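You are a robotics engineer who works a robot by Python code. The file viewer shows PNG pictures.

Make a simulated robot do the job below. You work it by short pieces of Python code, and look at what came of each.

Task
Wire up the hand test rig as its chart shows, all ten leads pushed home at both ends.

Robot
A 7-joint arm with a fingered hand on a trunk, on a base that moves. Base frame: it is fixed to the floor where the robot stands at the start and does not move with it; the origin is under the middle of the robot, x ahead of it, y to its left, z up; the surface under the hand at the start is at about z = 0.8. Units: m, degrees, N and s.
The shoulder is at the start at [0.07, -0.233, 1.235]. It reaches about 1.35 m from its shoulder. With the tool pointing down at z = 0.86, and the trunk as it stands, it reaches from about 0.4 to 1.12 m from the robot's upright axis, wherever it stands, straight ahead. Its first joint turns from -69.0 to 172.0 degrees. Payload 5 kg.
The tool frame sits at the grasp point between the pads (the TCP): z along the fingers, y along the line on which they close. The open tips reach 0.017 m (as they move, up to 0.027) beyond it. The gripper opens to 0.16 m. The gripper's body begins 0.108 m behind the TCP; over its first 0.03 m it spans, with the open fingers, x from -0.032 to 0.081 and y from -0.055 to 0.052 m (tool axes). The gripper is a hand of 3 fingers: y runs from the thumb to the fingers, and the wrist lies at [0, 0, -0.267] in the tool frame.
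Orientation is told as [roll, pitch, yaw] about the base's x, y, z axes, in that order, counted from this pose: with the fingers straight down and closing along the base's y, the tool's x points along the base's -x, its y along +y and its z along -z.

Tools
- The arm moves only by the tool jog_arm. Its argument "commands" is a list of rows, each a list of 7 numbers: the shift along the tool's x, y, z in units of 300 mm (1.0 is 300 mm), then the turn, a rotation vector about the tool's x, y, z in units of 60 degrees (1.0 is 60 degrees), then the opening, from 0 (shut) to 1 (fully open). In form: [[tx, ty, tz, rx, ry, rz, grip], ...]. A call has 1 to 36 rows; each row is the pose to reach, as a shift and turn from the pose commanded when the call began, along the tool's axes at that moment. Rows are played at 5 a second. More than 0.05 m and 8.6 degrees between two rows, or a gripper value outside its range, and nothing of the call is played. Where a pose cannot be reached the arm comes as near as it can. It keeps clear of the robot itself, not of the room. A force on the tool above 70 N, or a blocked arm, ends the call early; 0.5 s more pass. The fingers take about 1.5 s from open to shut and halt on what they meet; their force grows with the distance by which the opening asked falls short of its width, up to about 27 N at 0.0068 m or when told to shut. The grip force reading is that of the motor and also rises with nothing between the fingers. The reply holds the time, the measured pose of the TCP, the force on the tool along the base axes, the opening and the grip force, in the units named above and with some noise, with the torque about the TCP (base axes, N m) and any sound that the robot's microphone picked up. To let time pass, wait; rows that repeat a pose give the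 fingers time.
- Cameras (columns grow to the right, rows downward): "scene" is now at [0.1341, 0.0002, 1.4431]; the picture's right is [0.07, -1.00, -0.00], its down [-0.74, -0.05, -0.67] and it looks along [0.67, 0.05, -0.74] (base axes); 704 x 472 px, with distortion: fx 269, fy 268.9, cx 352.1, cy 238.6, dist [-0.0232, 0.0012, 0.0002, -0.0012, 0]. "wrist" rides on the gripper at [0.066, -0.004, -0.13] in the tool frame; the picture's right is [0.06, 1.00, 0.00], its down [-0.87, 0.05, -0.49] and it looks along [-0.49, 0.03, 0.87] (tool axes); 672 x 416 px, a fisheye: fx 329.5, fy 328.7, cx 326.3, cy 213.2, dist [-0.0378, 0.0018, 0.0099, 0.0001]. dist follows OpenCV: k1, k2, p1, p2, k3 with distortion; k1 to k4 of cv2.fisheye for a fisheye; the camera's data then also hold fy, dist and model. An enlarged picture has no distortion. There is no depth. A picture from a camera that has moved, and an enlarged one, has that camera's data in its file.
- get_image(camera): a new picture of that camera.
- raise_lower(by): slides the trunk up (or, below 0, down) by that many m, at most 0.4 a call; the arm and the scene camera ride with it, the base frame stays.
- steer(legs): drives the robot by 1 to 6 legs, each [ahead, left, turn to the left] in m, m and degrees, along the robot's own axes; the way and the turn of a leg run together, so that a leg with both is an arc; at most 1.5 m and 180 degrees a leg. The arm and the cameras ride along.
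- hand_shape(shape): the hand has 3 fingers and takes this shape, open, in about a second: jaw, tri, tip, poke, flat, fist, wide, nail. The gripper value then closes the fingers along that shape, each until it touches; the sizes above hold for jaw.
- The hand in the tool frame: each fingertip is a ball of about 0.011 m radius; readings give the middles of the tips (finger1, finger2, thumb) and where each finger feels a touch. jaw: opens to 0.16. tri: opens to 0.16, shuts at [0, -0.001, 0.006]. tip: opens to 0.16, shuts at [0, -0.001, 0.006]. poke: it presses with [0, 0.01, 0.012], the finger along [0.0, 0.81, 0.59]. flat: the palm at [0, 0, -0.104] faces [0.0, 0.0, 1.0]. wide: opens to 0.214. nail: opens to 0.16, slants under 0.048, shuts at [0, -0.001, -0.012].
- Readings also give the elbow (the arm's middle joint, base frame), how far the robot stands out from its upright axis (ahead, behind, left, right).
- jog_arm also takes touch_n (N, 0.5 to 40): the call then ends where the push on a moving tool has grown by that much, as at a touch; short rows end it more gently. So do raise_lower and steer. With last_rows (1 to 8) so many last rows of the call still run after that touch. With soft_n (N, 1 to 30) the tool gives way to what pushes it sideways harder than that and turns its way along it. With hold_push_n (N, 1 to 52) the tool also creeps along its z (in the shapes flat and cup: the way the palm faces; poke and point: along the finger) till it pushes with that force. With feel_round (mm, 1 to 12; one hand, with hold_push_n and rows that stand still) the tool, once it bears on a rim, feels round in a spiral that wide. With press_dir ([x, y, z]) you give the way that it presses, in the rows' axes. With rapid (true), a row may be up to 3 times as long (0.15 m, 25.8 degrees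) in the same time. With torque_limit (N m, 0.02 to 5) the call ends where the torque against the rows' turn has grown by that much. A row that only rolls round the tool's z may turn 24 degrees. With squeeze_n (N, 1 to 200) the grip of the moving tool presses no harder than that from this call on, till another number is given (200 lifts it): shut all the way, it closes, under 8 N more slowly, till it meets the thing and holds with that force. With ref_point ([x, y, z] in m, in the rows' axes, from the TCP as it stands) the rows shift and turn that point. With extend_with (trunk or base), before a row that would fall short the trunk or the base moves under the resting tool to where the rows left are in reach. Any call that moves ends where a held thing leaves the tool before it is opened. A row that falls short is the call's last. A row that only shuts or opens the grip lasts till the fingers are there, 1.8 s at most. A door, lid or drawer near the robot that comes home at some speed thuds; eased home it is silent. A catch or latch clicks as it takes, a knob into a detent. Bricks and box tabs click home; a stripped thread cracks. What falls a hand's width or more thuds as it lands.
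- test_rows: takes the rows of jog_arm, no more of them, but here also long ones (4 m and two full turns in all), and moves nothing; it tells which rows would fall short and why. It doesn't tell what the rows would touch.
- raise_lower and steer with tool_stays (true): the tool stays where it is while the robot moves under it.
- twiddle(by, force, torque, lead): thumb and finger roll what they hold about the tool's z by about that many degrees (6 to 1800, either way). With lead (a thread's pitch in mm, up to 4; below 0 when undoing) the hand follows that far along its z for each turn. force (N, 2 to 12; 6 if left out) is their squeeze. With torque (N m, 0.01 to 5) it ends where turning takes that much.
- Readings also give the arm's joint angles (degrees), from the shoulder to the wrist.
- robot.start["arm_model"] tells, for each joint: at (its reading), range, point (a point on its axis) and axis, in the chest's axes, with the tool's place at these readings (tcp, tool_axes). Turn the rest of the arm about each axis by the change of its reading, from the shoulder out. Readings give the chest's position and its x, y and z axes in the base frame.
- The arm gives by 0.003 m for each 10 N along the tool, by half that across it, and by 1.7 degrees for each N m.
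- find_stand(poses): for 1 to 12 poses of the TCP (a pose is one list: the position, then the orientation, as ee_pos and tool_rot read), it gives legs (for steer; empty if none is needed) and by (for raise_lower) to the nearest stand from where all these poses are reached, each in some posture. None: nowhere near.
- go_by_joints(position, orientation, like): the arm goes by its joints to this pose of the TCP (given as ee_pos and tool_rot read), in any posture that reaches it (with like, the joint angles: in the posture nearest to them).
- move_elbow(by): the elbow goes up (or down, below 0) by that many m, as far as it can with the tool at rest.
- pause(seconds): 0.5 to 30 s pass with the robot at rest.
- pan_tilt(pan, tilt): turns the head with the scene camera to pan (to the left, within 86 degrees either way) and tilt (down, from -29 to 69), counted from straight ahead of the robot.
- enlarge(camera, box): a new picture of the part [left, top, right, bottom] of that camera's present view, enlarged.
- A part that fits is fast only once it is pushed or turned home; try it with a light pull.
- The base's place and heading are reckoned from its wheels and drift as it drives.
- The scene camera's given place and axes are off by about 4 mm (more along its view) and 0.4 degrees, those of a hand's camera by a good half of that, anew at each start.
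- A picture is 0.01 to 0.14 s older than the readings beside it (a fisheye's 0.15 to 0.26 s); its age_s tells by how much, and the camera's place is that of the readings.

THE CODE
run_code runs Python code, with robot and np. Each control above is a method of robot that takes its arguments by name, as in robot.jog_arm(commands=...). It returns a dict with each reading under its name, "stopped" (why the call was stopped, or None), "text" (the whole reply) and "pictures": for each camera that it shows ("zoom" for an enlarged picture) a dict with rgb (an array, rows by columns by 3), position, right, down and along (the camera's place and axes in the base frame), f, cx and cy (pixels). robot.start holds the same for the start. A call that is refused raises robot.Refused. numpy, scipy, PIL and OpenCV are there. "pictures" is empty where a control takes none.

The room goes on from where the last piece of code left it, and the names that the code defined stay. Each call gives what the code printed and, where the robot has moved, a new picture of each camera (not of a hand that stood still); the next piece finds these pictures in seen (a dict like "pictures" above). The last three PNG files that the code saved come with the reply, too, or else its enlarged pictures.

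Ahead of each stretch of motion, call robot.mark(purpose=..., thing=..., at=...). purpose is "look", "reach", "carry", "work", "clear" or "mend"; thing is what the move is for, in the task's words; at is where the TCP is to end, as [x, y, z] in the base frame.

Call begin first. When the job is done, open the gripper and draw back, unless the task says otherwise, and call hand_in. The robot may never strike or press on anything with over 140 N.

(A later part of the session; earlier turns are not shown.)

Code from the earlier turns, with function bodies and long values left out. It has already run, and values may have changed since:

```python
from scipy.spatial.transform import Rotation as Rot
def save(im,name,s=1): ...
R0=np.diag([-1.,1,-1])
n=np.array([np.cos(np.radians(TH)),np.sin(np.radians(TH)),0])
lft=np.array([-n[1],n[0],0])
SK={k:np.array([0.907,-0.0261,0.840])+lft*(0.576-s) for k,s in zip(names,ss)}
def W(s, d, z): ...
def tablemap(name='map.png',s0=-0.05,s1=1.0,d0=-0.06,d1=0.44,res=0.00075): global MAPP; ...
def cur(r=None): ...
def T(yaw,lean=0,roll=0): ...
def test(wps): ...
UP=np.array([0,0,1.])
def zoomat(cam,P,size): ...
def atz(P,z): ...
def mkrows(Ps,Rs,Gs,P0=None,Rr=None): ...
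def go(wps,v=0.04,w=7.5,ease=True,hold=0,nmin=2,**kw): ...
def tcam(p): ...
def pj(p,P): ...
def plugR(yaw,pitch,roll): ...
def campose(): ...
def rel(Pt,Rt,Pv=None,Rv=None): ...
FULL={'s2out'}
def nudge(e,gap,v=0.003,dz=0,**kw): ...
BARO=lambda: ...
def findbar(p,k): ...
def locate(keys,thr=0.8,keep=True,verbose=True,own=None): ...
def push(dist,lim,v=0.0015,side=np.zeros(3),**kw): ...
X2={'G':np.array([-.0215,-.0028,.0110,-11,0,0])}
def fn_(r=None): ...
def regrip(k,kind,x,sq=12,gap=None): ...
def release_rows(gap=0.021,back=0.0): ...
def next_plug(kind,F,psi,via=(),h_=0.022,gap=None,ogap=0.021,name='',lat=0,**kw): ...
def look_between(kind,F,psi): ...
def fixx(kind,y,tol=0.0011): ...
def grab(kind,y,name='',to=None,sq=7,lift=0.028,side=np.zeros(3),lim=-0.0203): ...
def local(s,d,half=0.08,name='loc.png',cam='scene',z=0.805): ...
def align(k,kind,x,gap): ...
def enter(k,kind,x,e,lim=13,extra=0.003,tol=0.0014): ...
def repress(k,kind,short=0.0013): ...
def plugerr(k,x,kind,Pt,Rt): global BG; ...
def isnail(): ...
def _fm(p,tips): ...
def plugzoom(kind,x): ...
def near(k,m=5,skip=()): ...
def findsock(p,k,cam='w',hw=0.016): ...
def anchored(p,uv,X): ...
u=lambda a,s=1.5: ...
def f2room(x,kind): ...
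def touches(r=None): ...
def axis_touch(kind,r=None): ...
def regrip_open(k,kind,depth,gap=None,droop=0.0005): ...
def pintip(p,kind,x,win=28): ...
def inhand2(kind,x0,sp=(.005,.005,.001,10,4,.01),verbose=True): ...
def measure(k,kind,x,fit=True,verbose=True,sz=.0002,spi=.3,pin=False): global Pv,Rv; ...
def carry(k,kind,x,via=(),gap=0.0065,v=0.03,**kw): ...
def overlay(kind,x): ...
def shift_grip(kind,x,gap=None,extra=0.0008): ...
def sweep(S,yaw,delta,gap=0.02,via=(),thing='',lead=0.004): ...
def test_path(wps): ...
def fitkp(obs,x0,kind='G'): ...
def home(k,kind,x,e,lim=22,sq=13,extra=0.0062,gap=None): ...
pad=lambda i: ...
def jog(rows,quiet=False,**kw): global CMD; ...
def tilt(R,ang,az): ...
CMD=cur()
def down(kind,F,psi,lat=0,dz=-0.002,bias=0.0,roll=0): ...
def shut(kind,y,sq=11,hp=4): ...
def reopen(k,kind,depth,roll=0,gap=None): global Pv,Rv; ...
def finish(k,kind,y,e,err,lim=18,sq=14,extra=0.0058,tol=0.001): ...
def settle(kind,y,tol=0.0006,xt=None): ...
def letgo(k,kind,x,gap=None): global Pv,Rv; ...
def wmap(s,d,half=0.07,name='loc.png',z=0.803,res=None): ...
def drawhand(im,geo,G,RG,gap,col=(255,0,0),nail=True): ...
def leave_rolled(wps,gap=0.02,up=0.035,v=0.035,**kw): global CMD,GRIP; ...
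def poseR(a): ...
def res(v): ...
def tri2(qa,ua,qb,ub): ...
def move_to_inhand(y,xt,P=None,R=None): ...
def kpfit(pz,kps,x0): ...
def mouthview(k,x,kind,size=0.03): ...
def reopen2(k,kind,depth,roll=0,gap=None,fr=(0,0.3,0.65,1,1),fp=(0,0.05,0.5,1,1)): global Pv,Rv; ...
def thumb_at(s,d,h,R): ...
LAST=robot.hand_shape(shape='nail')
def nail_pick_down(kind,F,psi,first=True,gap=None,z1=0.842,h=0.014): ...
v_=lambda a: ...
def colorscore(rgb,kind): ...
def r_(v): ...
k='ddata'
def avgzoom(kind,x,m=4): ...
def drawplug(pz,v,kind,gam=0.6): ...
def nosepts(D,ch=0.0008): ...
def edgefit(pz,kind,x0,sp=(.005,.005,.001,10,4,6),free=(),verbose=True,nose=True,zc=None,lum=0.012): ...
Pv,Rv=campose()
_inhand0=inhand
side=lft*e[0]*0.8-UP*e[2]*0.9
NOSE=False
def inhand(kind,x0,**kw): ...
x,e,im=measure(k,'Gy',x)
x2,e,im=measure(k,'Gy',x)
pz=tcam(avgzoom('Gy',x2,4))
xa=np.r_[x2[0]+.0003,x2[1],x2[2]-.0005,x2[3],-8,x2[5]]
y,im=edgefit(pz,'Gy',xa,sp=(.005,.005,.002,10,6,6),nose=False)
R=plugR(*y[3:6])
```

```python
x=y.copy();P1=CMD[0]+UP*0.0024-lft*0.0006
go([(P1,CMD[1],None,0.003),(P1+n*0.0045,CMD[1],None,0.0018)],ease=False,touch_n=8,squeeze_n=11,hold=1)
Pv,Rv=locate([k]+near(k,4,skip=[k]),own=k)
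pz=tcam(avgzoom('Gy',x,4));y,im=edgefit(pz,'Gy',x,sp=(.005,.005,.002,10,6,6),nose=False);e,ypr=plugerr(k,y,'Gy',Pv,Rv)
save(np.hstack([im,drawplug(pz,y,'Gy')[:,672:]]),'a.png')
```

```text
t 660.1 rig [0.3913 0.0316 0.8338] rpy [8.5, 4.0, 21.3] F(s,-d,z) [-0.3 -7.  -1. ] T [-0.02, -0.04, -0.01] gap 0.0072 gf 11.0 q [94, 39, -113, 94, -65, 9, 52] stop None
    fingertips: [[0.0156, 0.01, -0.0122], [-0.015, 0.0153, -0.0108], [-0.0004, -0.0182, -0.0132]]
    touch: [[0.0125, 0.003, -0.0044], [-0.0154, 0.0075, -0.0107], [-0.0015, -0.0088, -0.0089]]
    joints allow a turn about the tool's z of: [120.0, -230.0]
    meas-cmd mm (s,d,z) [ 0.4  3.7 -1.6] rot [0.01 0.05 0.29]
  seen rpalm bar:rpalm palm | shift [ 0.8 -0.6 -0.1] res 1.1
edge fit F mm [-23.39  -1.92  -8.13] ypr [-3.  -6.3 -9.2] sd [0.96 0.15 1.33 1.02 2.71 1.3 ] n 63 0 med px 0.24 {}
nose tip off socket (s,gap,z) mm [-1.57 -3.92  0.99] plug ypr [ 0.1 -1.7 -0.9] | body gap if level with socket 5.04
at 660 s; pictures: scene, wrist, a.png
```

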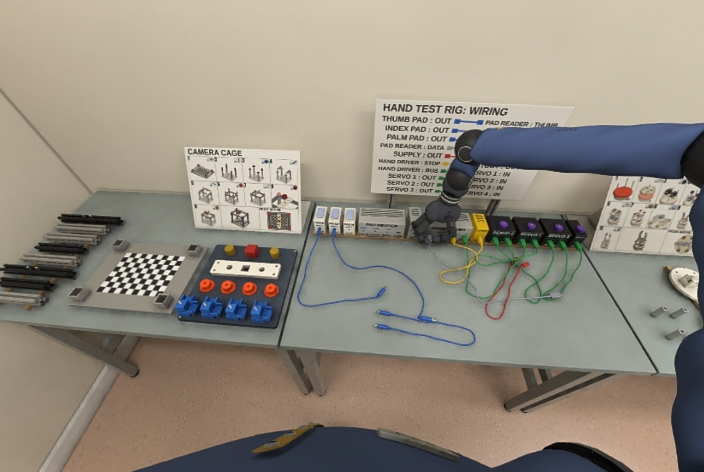

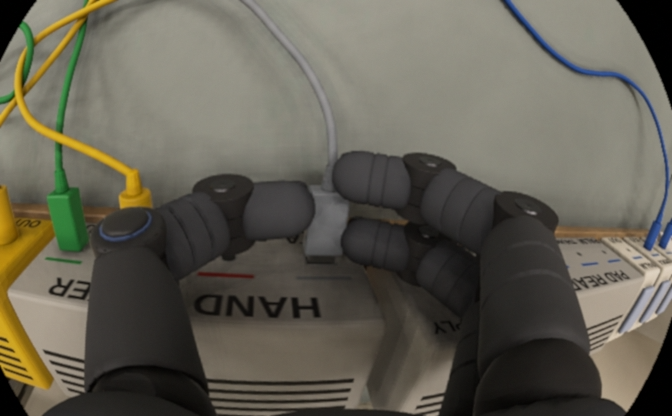

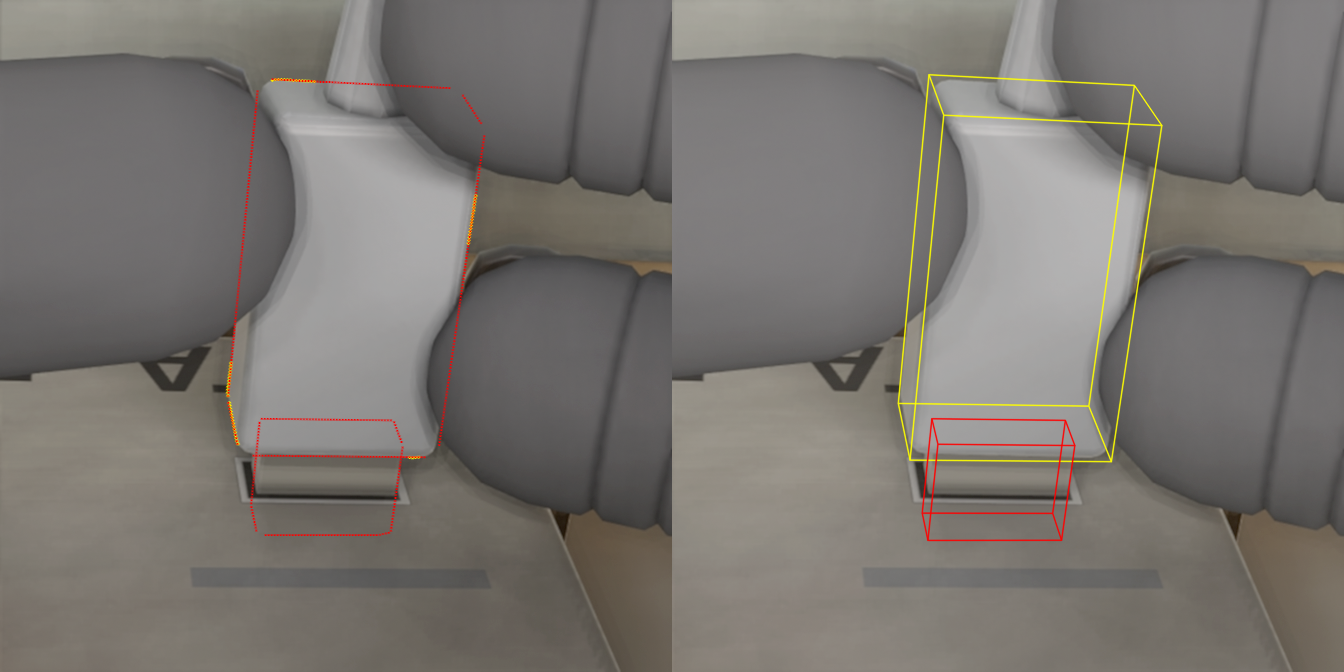

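```python
x=y.copy()
jog(mkrows([CMD[0]]*2,[CMD[1]]*2,[0]*2),squeeze_n=17,quiet=True)
push(0.0045,7,v=0.002,hold=1,side=UP*0.0004)
def meas2(k,x):
    global Pv,Rv
    Pv,Rv=locate([k]+near(k,4,skip=[k]),own=k)
    pz=tcam(avgzoom('Gy',x,4));y,im=edgefit(pz,'Gy',x,sp=(.005,.005,.002,10,6,6),nose=False);e,ypr=plugerr(k,y,'Gy',Pv,Rv)
    save(np.hstack([im,drawplug(pz,y,'Gy')[:,672:]]),'a.png');return y,e
y,e=meas2(k,x);print([l for l in LAST['text'].split('\n') if 'heard' in l or 'sound' in l])
```

```text
t 661.9 rig [0.3915 0.0284 0.8336] rpy [8.6, 3.4, 21.9] F(s,-d,z) [ 0.9 -2.2 -0.1] T [0.06, -0.17, 0.1] gap 0.0063 gf 17.1 q [94, 39, -113, 94, -64, 9, 51] stop stopped in row 4: the force on the tool changed by as much as was asked; the commanded pose now lies on the row's line, as far along as the tool got
    fingertips: [[0.0146, 0.0099, -0.0102], [-0.015, 0.0152, -0.0107], [-0.0004, -0.0182, -0.0132]]
    touch: [[0.0128, 0.003, -0.0038], [-0.0155, 0.0081, -0.0109], [-0.0006, -0.0096, -0.0079]]
    joints allow a turn about the tool's z of: [120.0, -230.0]
    heard: snap
    stopped in row 4: the force on the tool changed by as much as was asked; the commanded pose now lies on the row's line, as far along as the tool got
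    meas-cmd mm (s,d,z) [ 0.7 -0.1 -1.7] rot [ 0.32 -0.47  0.89]
  seen bar:ddata rpalm bar:rpalm palm | shift [ 2.1 -0.1  0.8] res 0.9
edge fit F mm [-23.85  -2.    -8.02] ypr [-3.8 -6.9 -7.6] sd [0.62 0.09 0.75 0.63 2.6  1.05] n 67 0 med px 0.21 {}
nose tip off socket (s,gap,z) mm [-0.34 -7.44  0.74] plug ypr [-0.1 -2.9  0.6] | body gap if level with socket 1.78
['heard: snap']
at 662 s; pictures: scene, wrist, a.png
```

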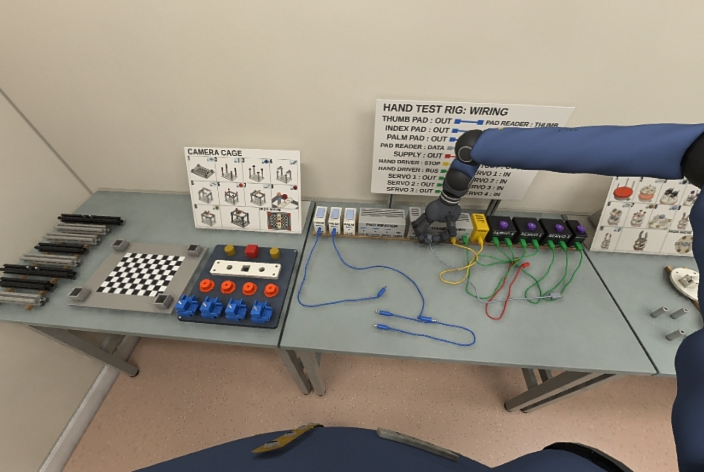

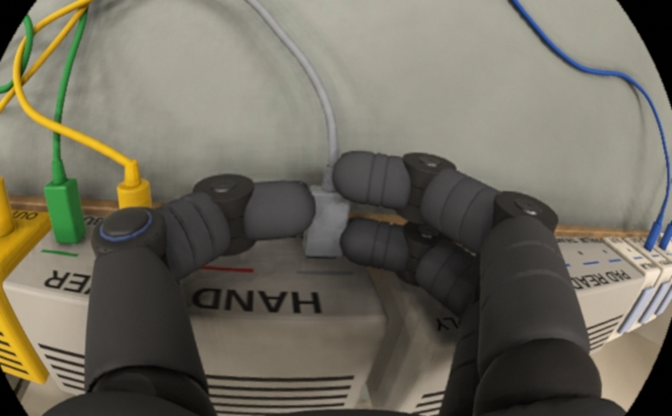

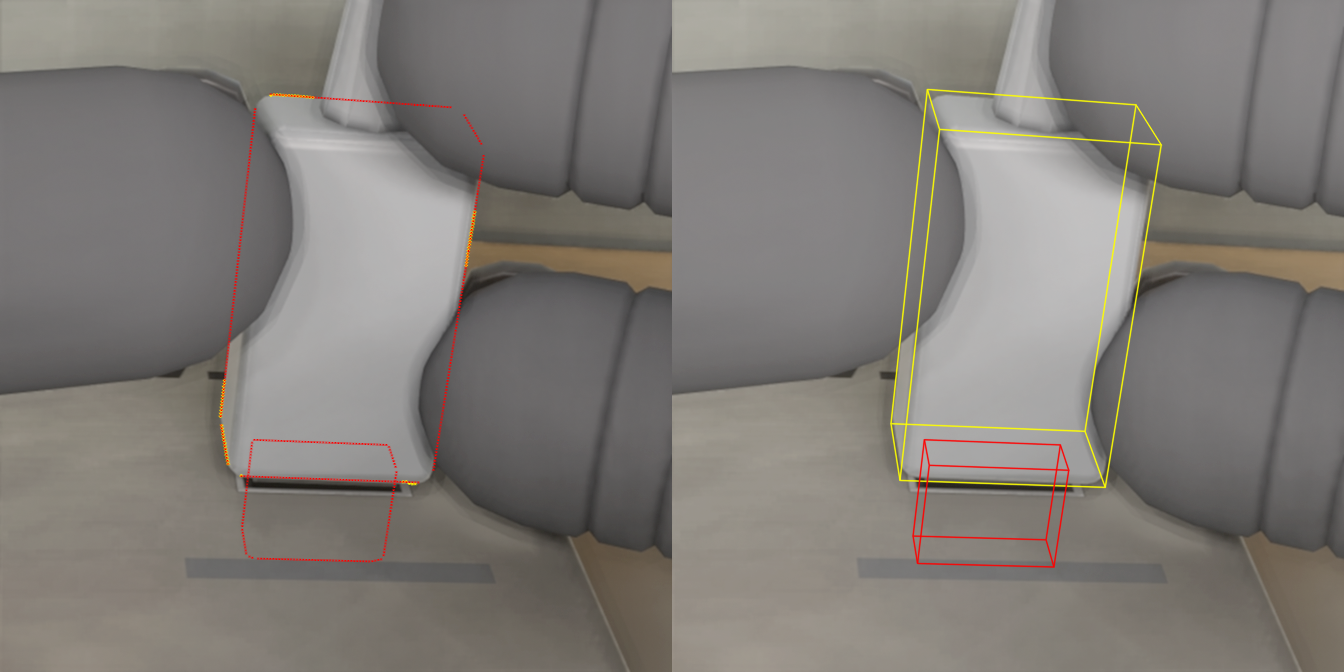

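```python
x=y.copy()
P1=CMD[0]-n*0.0008+UP*-0.0005
jog(mkrows([CMD[0],CMD[0],P1,P1,P1],[CMD[1]]*5,[0.013/.16,0.018/.16,0.021/.16,0.021/.16,0.021/.16]))
Pv,Rv=locate([k]+near(k,4,skip=[k]),own=k)
Rp=np.array([n,lft,UP]).T;xs=np.r_[Rv.T@(SK[k]-n*0.0008-Pv),Rot.from_matrix(R0.T@Rv.T@Rp).as_euler('ZYX',degrees=True)]
y,e=meas2(k,xs)
```

```text
t 664.0 rig [0.3911 0.0305 0.8315] rpy [8.5, 3.8, 21.6] F(s,-d,z) [-0.7 -0.9  0.6] T [-0.01, 0.02, 0.02] gap 0.0215 gf 0.1 q [94, 39, -113, 94, -65, 9, 51] stop None
    mean force: [-0.7, -0.28, 0.27]
    fingertips: [[0.0143, 0.021, -0.0123], [-0.0152, 0.0223, -0.0115], [0.0001, -0.0219, -0.0131]]
    touch: [-, [-0.0267, 0.0651, -0.0574], -]
    joints allow a turn about the tool's z of: [120.0, -230.0]
    meas-cmd mm (s,d,z) [ 0.3  1.1 -3.3] rot [ 0.08 -0.14  0.59]
  seen bar:ddata rpalm palm | shift [ 1.8  0.6 -0.3] res 0.5
  seen bar:ddata rpalm palm | shift [ 1.7  0.5 -0.3] res 0.5
edge fit F mm [-24.74  -2.03  -8.16] ypr [-4.3 -5.7 -8. ] sd [0.19 0.03 0.26 0.12 1.02 0.75] n 241 0 med px 0.24 {}
nose tip off socket (s,gap,z) mm [-0.1  -7.07  0.87] plug ypr [-0.7 -1.3  0.1] | body gap if level with socket 1.91
at 664 s; pictures: scene, wrist, a.png
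```

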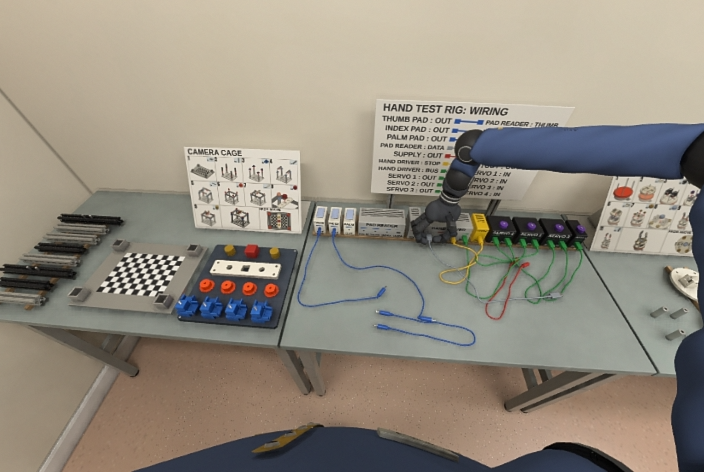

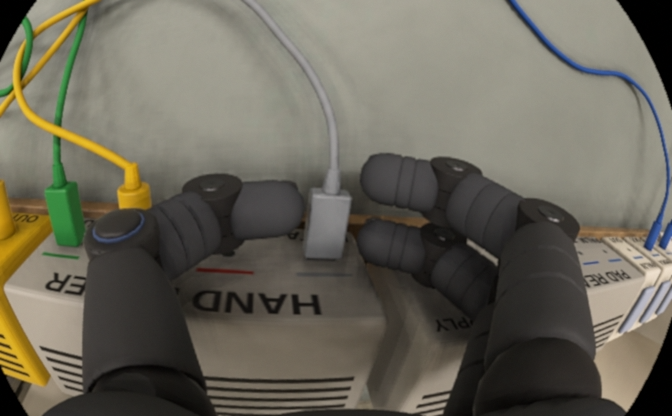

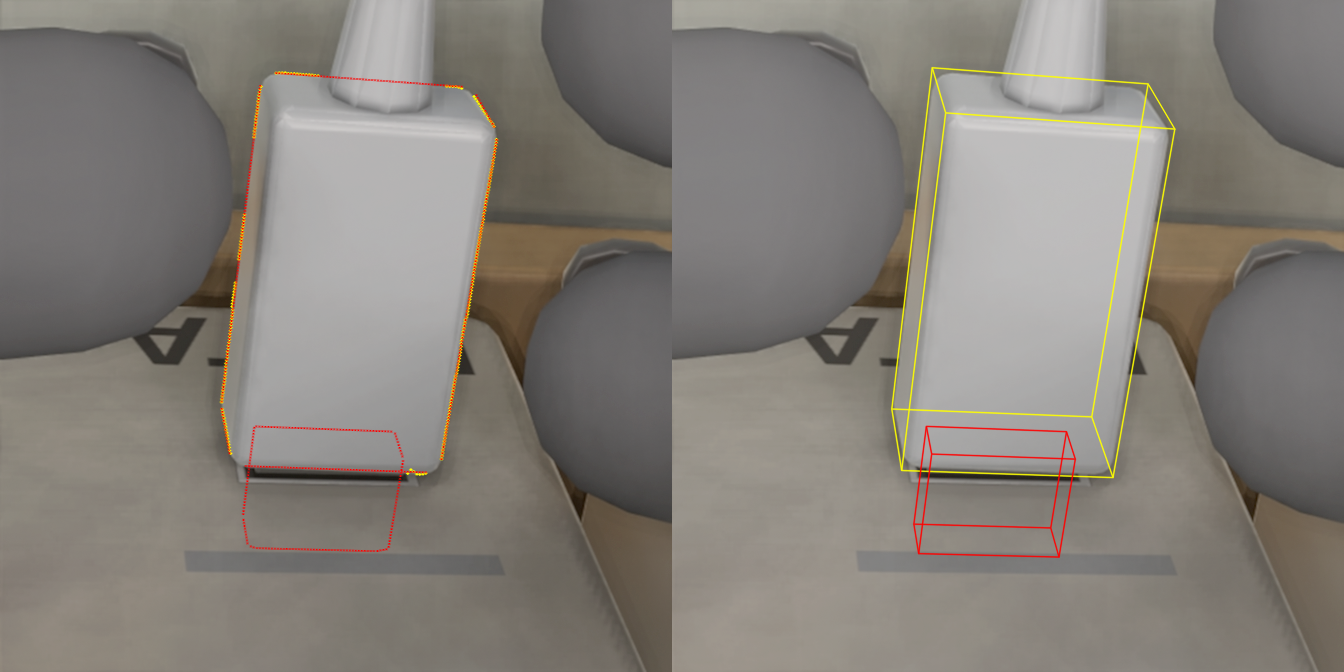

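```python
x=y.copy();CMD=(cur()[0],CMD[1])
y,e,err,im=reopen2(k,'Gy',0.0075,roll=0,gap=0.021,fr=(0.4,0.8,1,1),fp=(0.5,0.9,1,1));save(im,'a.png')
```

```text
t 665.1 rig [0.3932 0.0291 0.8278] rpy [0.1, -0.1, 24.6] F(s,-d,z) [-0.3  0.3 -0.5] T [0.02, -0.02, 0.01] gap 0.0212 gf 0.1 q [95, 36, -116, 97, -67, 1, 53] stop None
    fingertips: [[0.0143, 0.021, -0.0123], [-0.0149, 0.0211, -0.0124], [0.0001, -0.0219, -0.0131]]
    joints allow a turn about the tool's z of: [120.0, -230.0]
    meas-cmd mm (s,d,z) [ 0.5 -2.3  1.1] rot [ 0.11 -0.22  0.49]
  seen bar:ddata rthumb rpalm palm | shift [ 1.8  0.5 -0.4] res 1.0
edge fit F mm [-25.92  -3.02 -11.89] ypr [-7.9 -1.5 -0.2] sd [0.22 0.03 0.24 0.15 0.89 0.58] n 276 0 med px 0.29 {}
nose tip off socket (s,gap,z) mm [-0.05 -6.94  1.11] plug ypr [-0.9 -1.8  0.2] | body gap if level with socket 1.82
front on the true axis [-25.9  -3.1 -12. ] wanted [-26.2  -3.  -10.5]
at 665 s; pictures: scene, wrist, a.png
```

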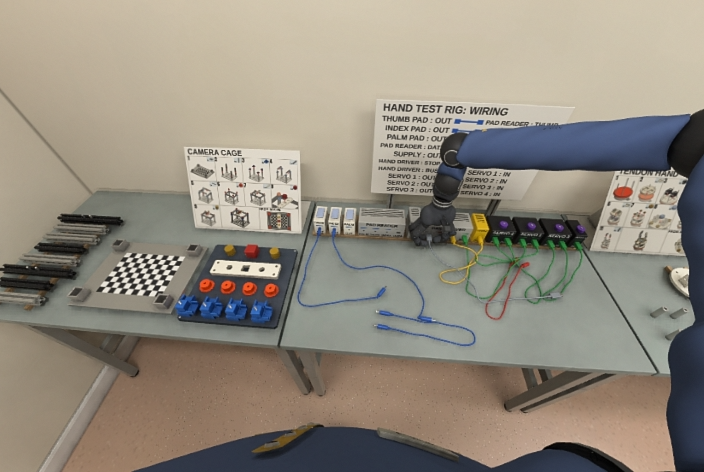

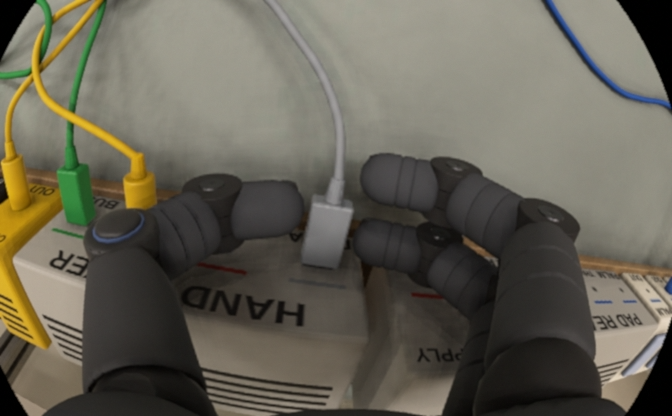

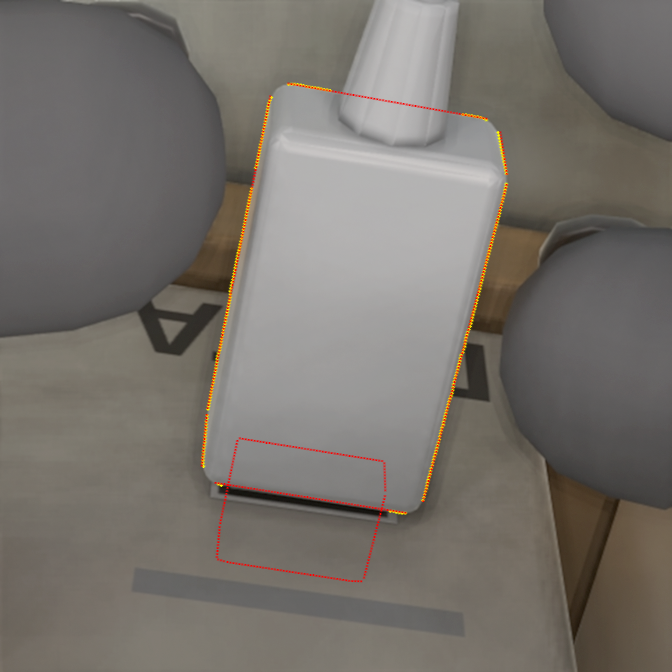

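```python
robot.mark(purpose='work',thing='grey plug home into the data socket of the driver',at=list(CMD[0]+n*0.002))
jog(mkrows([CMD[0]]*2,[CMD[1]]*2,[0]*2),squeeze_n=15)
push(0.0018+0.0048,17.5,v=0.002,hold=1)
y,e=meas2(k,y)
```

```text
t 666.4 rig [0.3932 0.029  0.8277] rpy [0.1, -0.1, 24.6] F(s,-d,z) [ 0.8 -0.2 -0.7] T [0.02, 0.0, -0.04] gap 0.0094 gf 11.7 q [95, 36, -116, 97, -67, 1, 53] stop None
    mean force: [-0.22, -0.05, 0.16]
    fingertips: [[0.0152, 0.0122, -0.0123], [-0.0146, 0.0141, -0.0117], [-0.0002, -0.0188, -0.0126]]
    touch: [[0.0136, 0.0033, -0.0109], [-0.0141, 0.0057, -0.0116], [-0.0009, -0.0093, -0.0125]]
    joints allow a turn about the tool's z of: [120.0, -230.0]
    meas-cmd mm (s,d,z) [ 0.5 -2.4  1. ] rot [ 0.11 -0.22  0.49]
t 667.5 rig [0.3929 0.0287 0.827 ] rpy [0.1, -0.2, 24.6] F(s,-d,z) [  0.8 -12.5   1.2] T [0.06, -0.12, 0.01] gap 0.0083 gf 15.0 q [95, 36, -115, 96, -67, 1, 53] stop None
    fingertips: [[0.0146, 0.0107, -0.0118], [-0.0146, 0.0141, -0.0117], [0.0002, -0.0179, -0.0143]]
    touch: [[0.0137, 0.0034, -0.0111], [-0.0142, 0.0064, -0.0118], [-0.001, -0.0089, -0.0127]]
    joints allow a turn about the tool's z of: [120.0, -230.0]
    meas-cmd mm (s,d,z) [0.2 3.9 0.3] rot [ 0.15 -0.31  0.49]
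  seen bar:ddata rthumb bar:rthumb rpalm palm | shift [ 1.5 -0.2  0.5] res 1.5
edge fit F mm [-25.04  -2.73 -11.74] ypr [-5.4 -3.1 -1.6] sd [0.63 0.06 0.6  0.49 2.29 0.84] n 77 0 med px 0.24 {}
nose tip off socket (s,gap,z) mm [-0.32 -8.12  1.01] plug ypr [ 1.8 -3.3 -1.5] | body gap if level with socket 0.89
at 668 s; pictures: scene, wrist, a.png
```

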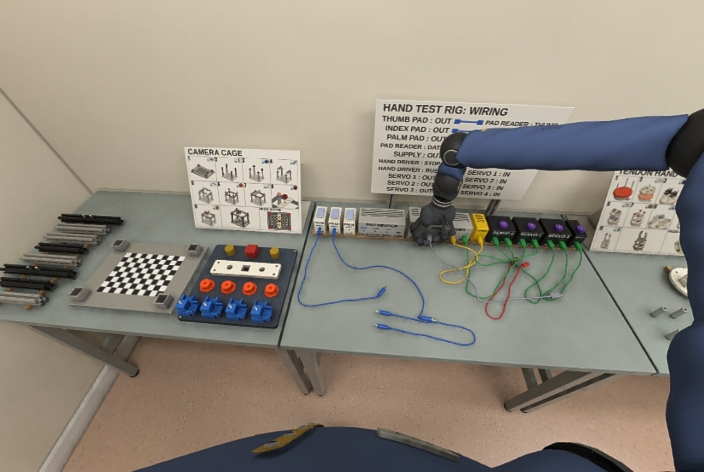

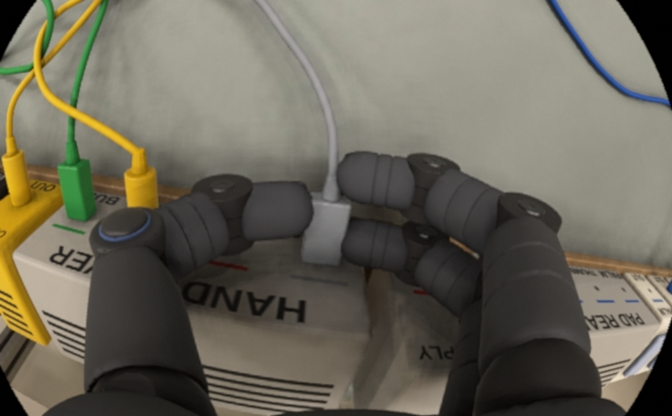

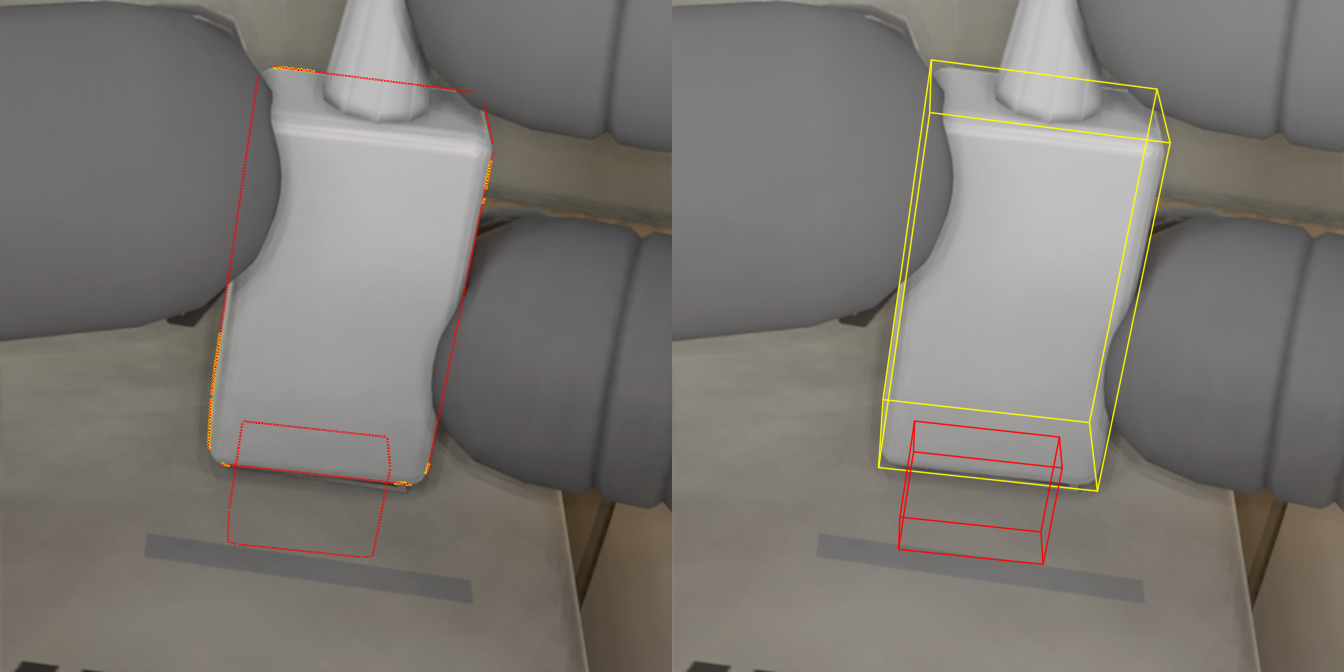

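```python
push(0.003,6,v=0.002,hold=1,side=lft*0.0004)
y,e=meas2(k,y);save(mouthview(k,y,'Gy',0.035)[:,:672],'b.png')
```

```text
t 668.3 rig [0.3934 0.0237 0.8287] rpy [0.0, -0.2, 24.6] F(s,-d,z) [ -0.7 -12.6   1.6] T [0.1, -0.14, -0.01] gap 0.0082 gf 14.8 q [95, 36, -115, 96, -67, 1, 53] stop None
    fingertips: [[0.0146, 0.0107, -0.0118], [-0.0151, 0.0137, -0.0131], [0.0003, -0.0167, -0.0144]]
    touch: [[0.0141, 0.005, -0.0108], [-0.0174, 0.008, -0.012], [-0.0017, -0.0089, -0.0137]]
    joints allow a turn about the tool's z of: [120.0, -230.0]
    meas-cmd mm (s,d,z) [1.1 2.  2. ] rot [ 0.06 -0.35  0.49]
  seen bar:ddata rthumb bar:rthumb rpalm bar:rpalm palm | shift [ 3.1 -0.6  0. ] res 1.5
edge fit F mm [-22.13  -2.55 -10.45] ypr [-5.7 -0.9 -2.3] sd [1.15 0.11 1.05 1.   3.9  1.1 ] n 53 0 med px 0.05 {}
nose tip off socket (s,gap,z) mm [-0.41 -8.86  0.83] plug ypr [ 1.4 -1.1 -2.2] | body gap if level with socket 0.07
at 668 s; pictures: scene, wrist, a.png, b.png
```

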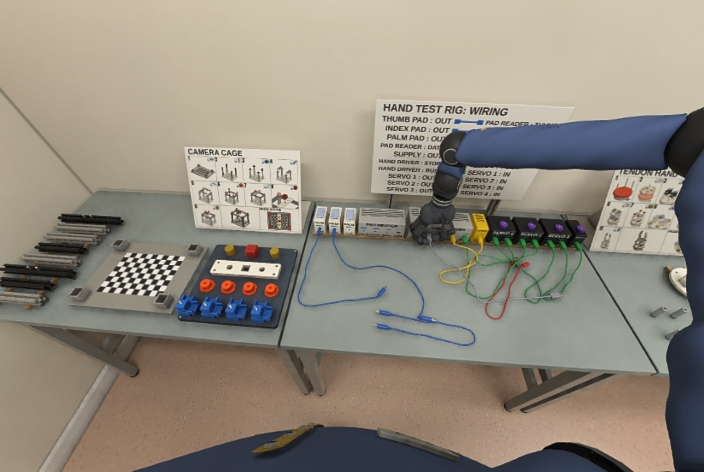

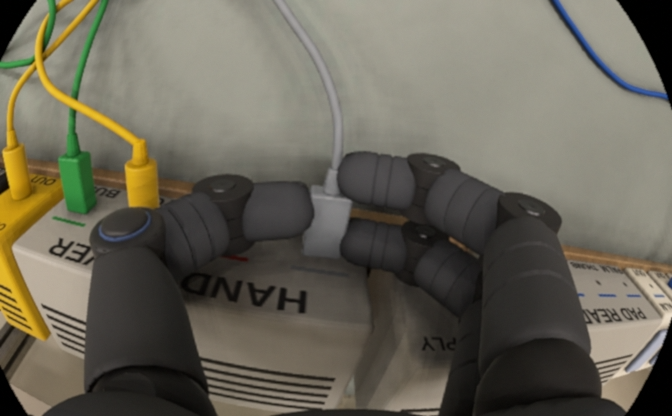

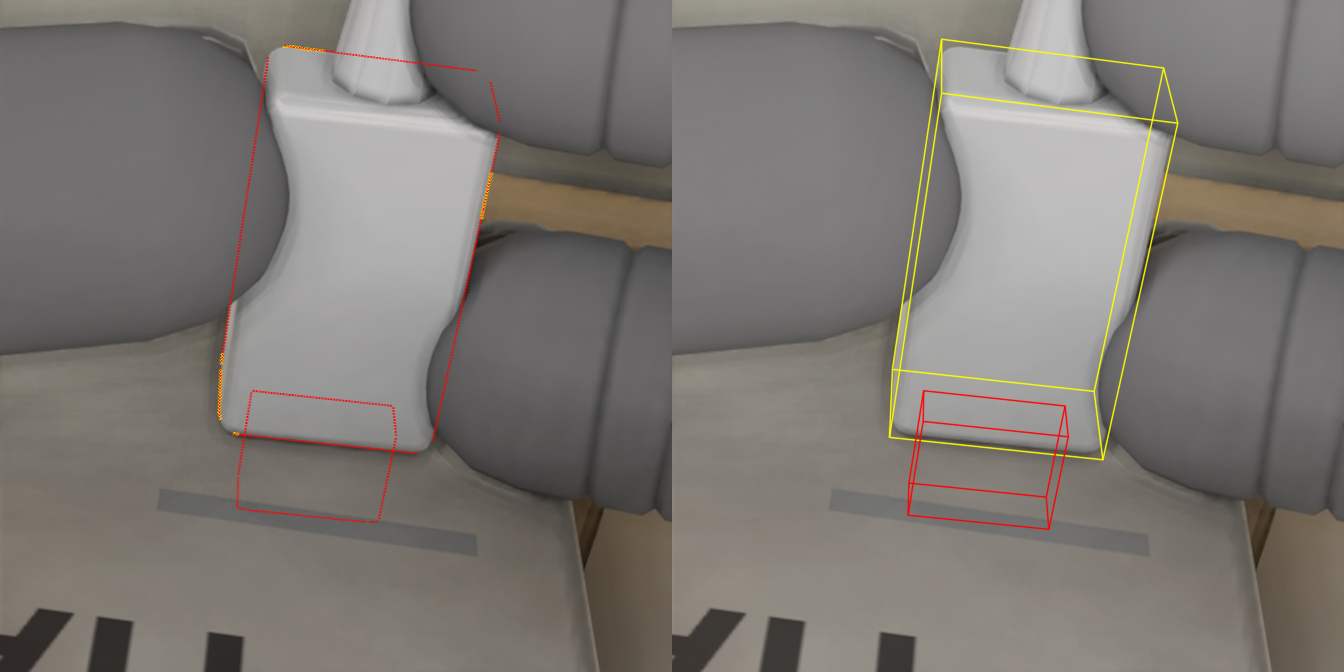

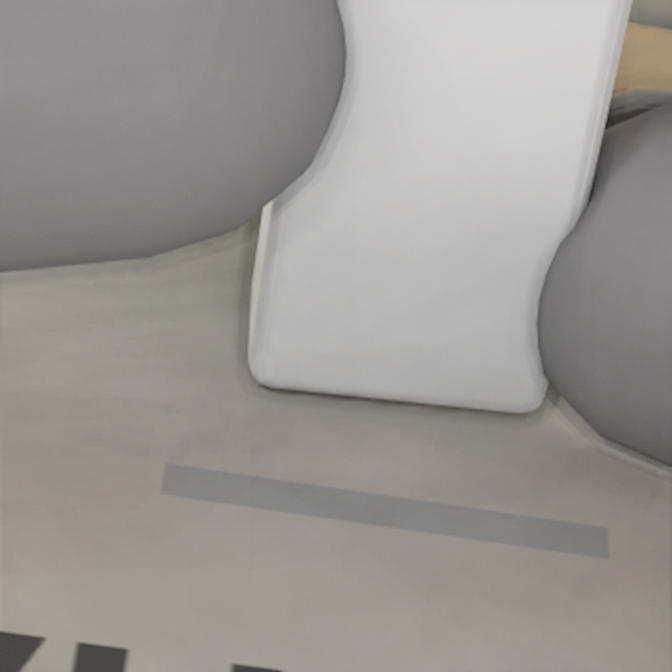

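```python
FULL.add('ddata') if isinstance(FULL,set) else FULL.append('ddata')
X2['Gy']=np.array([-.0265,-.003,-.0113,-7,0,0])
im=tablemap()
save(local(700,170,0.19,None),'b.png')
```

```text
Traceback (most recent call last):
  File "code307", line 4, in <module>
    save(local(700,170,0.19,None),'b.png')
         ~~~~~^^^^^^^^^^^^^^^^^^^
  File "code68", line 9, in local
    p=fix(zoomat(cam,W(s,d,z),half*3.2),cam[0]);res=half*2/700
          ~~~~~~^^^^^^^^^^^^^^^^^^^^^^^
  File "code19", line 14, in zoomat
    return robot.enlarge(camera=cam,box=b)['pictures']['zoom']
           ~~~~~~~~~~~~~^^^^^^^^^^^^^^^^^^
Refused: -948 is not a number from 0 to 704
at 668 s; pictures: map.png
```

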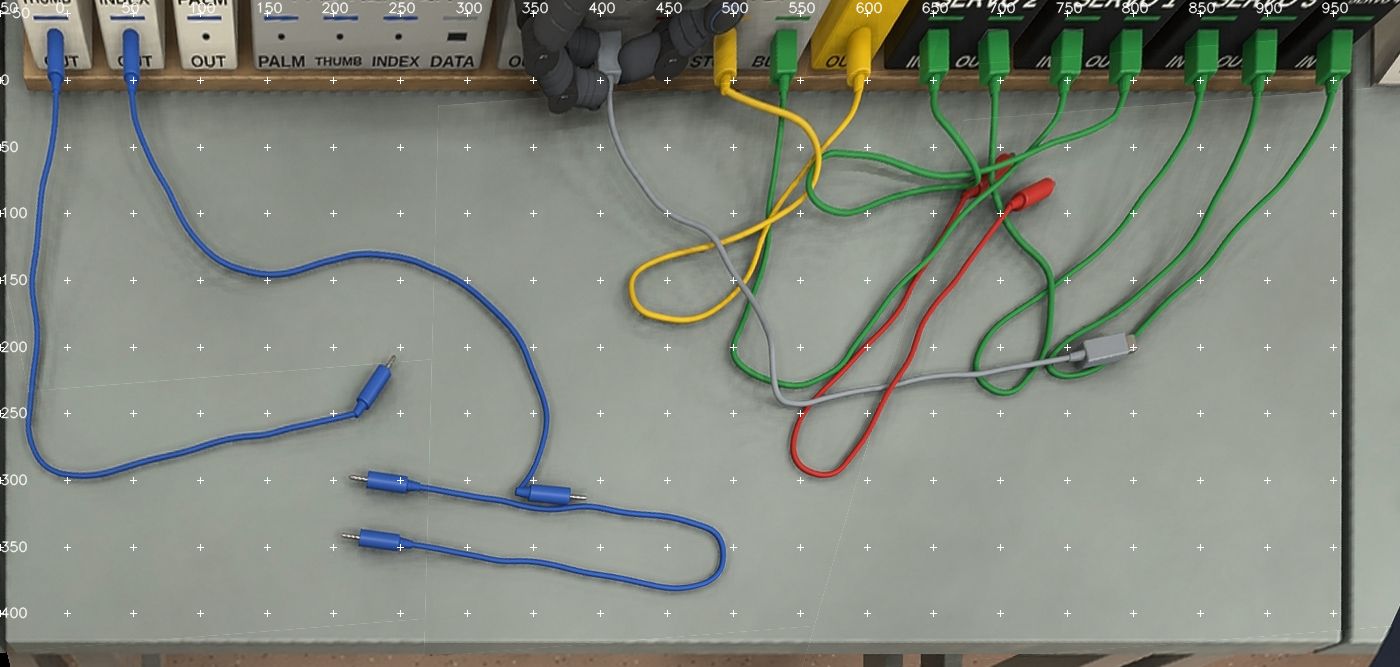

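```python
a=local(.70,.10,0.07,None);b=local(.59,.23,0.08,None);c=local(.76,.2,0.07,None)
save(np.hstack([a,b]),'a.png');save(c,'b.png')
```

```text
at 668 s; pictures: a.png, b.png
```

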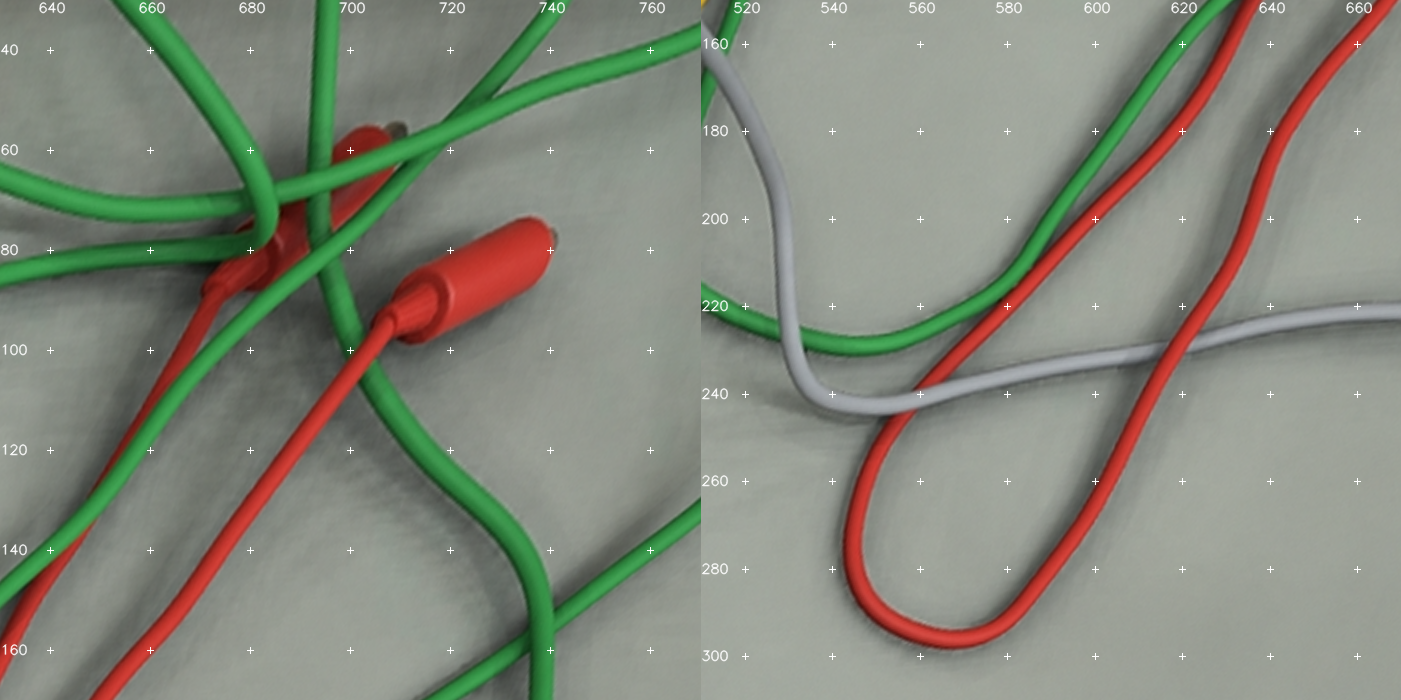

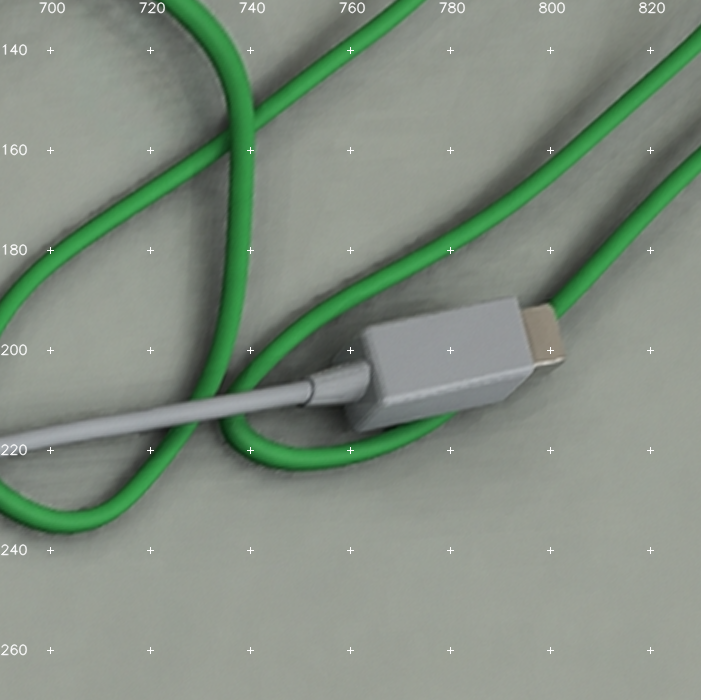

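```python
robot.mark(purpose='clear',thing='grey plug seated in the driver',at=list(W(.41,.07,.868)))
tgt=W(.640,.190,.846);print(test([(W(.48,.12,.872),T(15)),(tgt,T(-6))]))
leave_rolled([(W(.50,.125,.872),T(12),0.016)],gap=0.021,up=0.036,v=0.05,quiet=True)
robot.mark(purpose='reach',thing='red lead, to draw its plug clear of the green cords',at=list(atz(tgt,.80)))
go([(W(.60,.18,.86),T(-2),0.012),(tgt,T(-6),0.012)],v=0.06,hold=1)
im,geo=wmap(.65,.18,0.07);G,RG=cur();save(drawhand(im,geo,atz(G,.8),RG,0.010),'a.png');save(local(.396,.03,0.05,None),'b.png')
```

```text
every row is in reach
fingertips at the last pose, as now bent (base frame): [[0.738, -0.137, 0.859], [0.768, -0.137, 0.859], [0.75, -0.166, 0.861]]
t 672.6 rig [0.639  0.1869 0.8444] rpy [-0.2, -0.2, -5.5] F(s,-d,z) [-0.   0.5  1. ] T [0.02, -0.01, 0.03] gap 0.0108 gf 0.0 q [95, 67, -115, 113, -71, -6, 68] stop None
    fingertips: [[0.0146, 0.016, -0.0123], [-0.0149, 0.0155, -0.0122], [0.0002, -0.0179, -0.0129]]
    joints allow a turn about the tool's z of: [100.0, -240.0]
    meas-cmd mm (s,d,z) [-1.  -3.1 -1.6] rot [-0.22 -0.18  0.5 ]
at 673 s; pictures: scene, wrist, a.png, b.png
```

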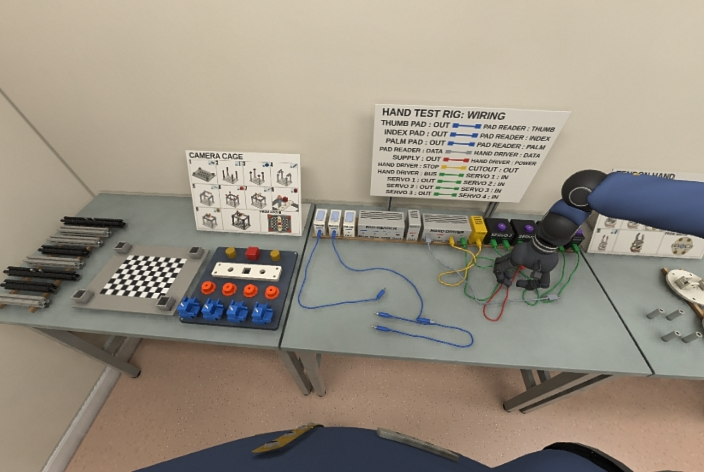

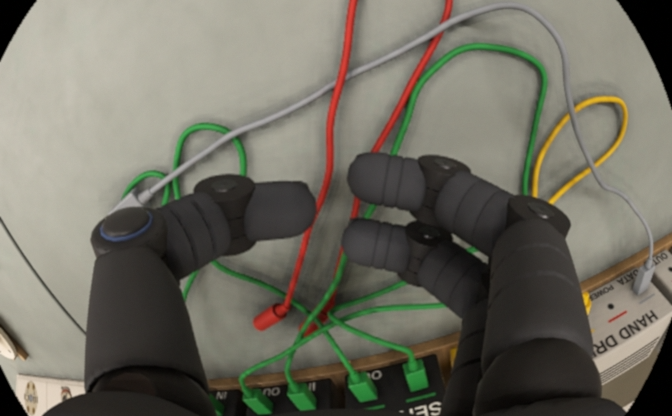

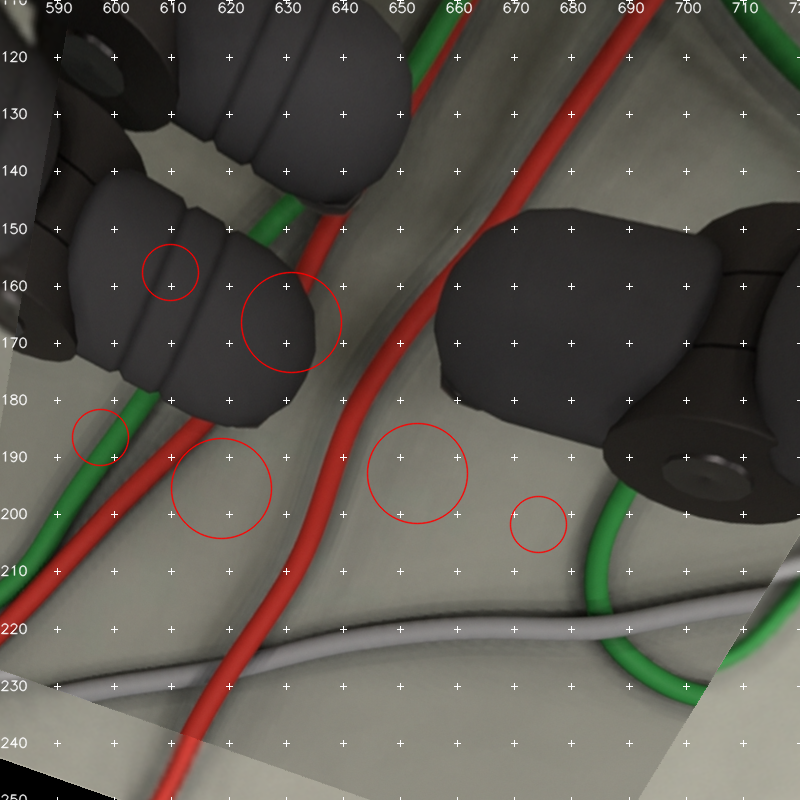

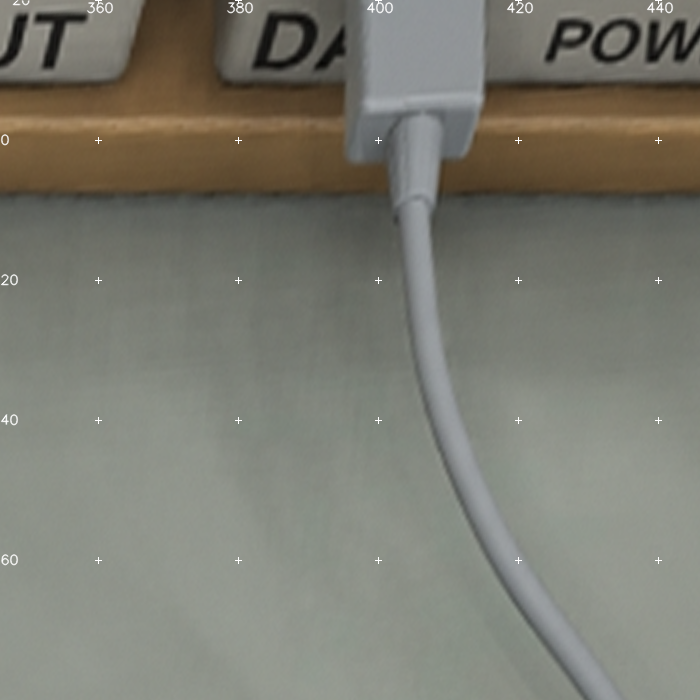

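```python
G=W(.6368,.193,.7985);RG=T(-6.5);Pc,Rc=rel(G+RG@np.array([0,0.001,0]),RG)
go([(Pc+UP*0.022,Rc,0.006,0.025),(Pc+UP*0.008,Rc,0.006,0.01),(Pc-UP*0.002,Rc,0.006,0.004)],ease=False,touch_n=2)
def tipview(name='a.png',size=0.09):
    Pv,Rv=campose();p=zoomat('wrist',Pv+Rv@np.array([0,0,-0.005]),size);a=np.clip((p['rgb']/255.)**.7*255,0,255).astype(np.uint8)
    if name: save(a,name)
    return a
tipview();
```

```text
t 675.5 rig [0.6372 0.1931 0.8001] rpy [0.0, 0.1, -6.5] F(s,-d,z) [-0.3 -0.3  1.1] T [0.03, -0.02, 0.03] gap 0.0057 gf 0.0 q [91, 66, -116, 111, -67, -9, 68] stop stopped in row 5: the force on the tool changed by as much as was asked; the commanded pose now lies on the row's line, as far along as the tool got
    fingertips: [[0.0154, 0.0132, -0.0124], [-0.0152, 0.013, -0.0123], [0.0002, -0.0149, -0.0126]]
    joints allow a turn about the tool's z of: [100.0, -240.0]
    stopped in row 5: the force on the tool changed by as much as was asked; the commanded pose now lies on the row's line, as far along as the tool got
    meas-cmd mm (s,d,z) [ 2.  -3.7 -0. ] rot [-0.15 -0.1   0.59]
at 675 s; pictures: scene, wrist, a.png
```

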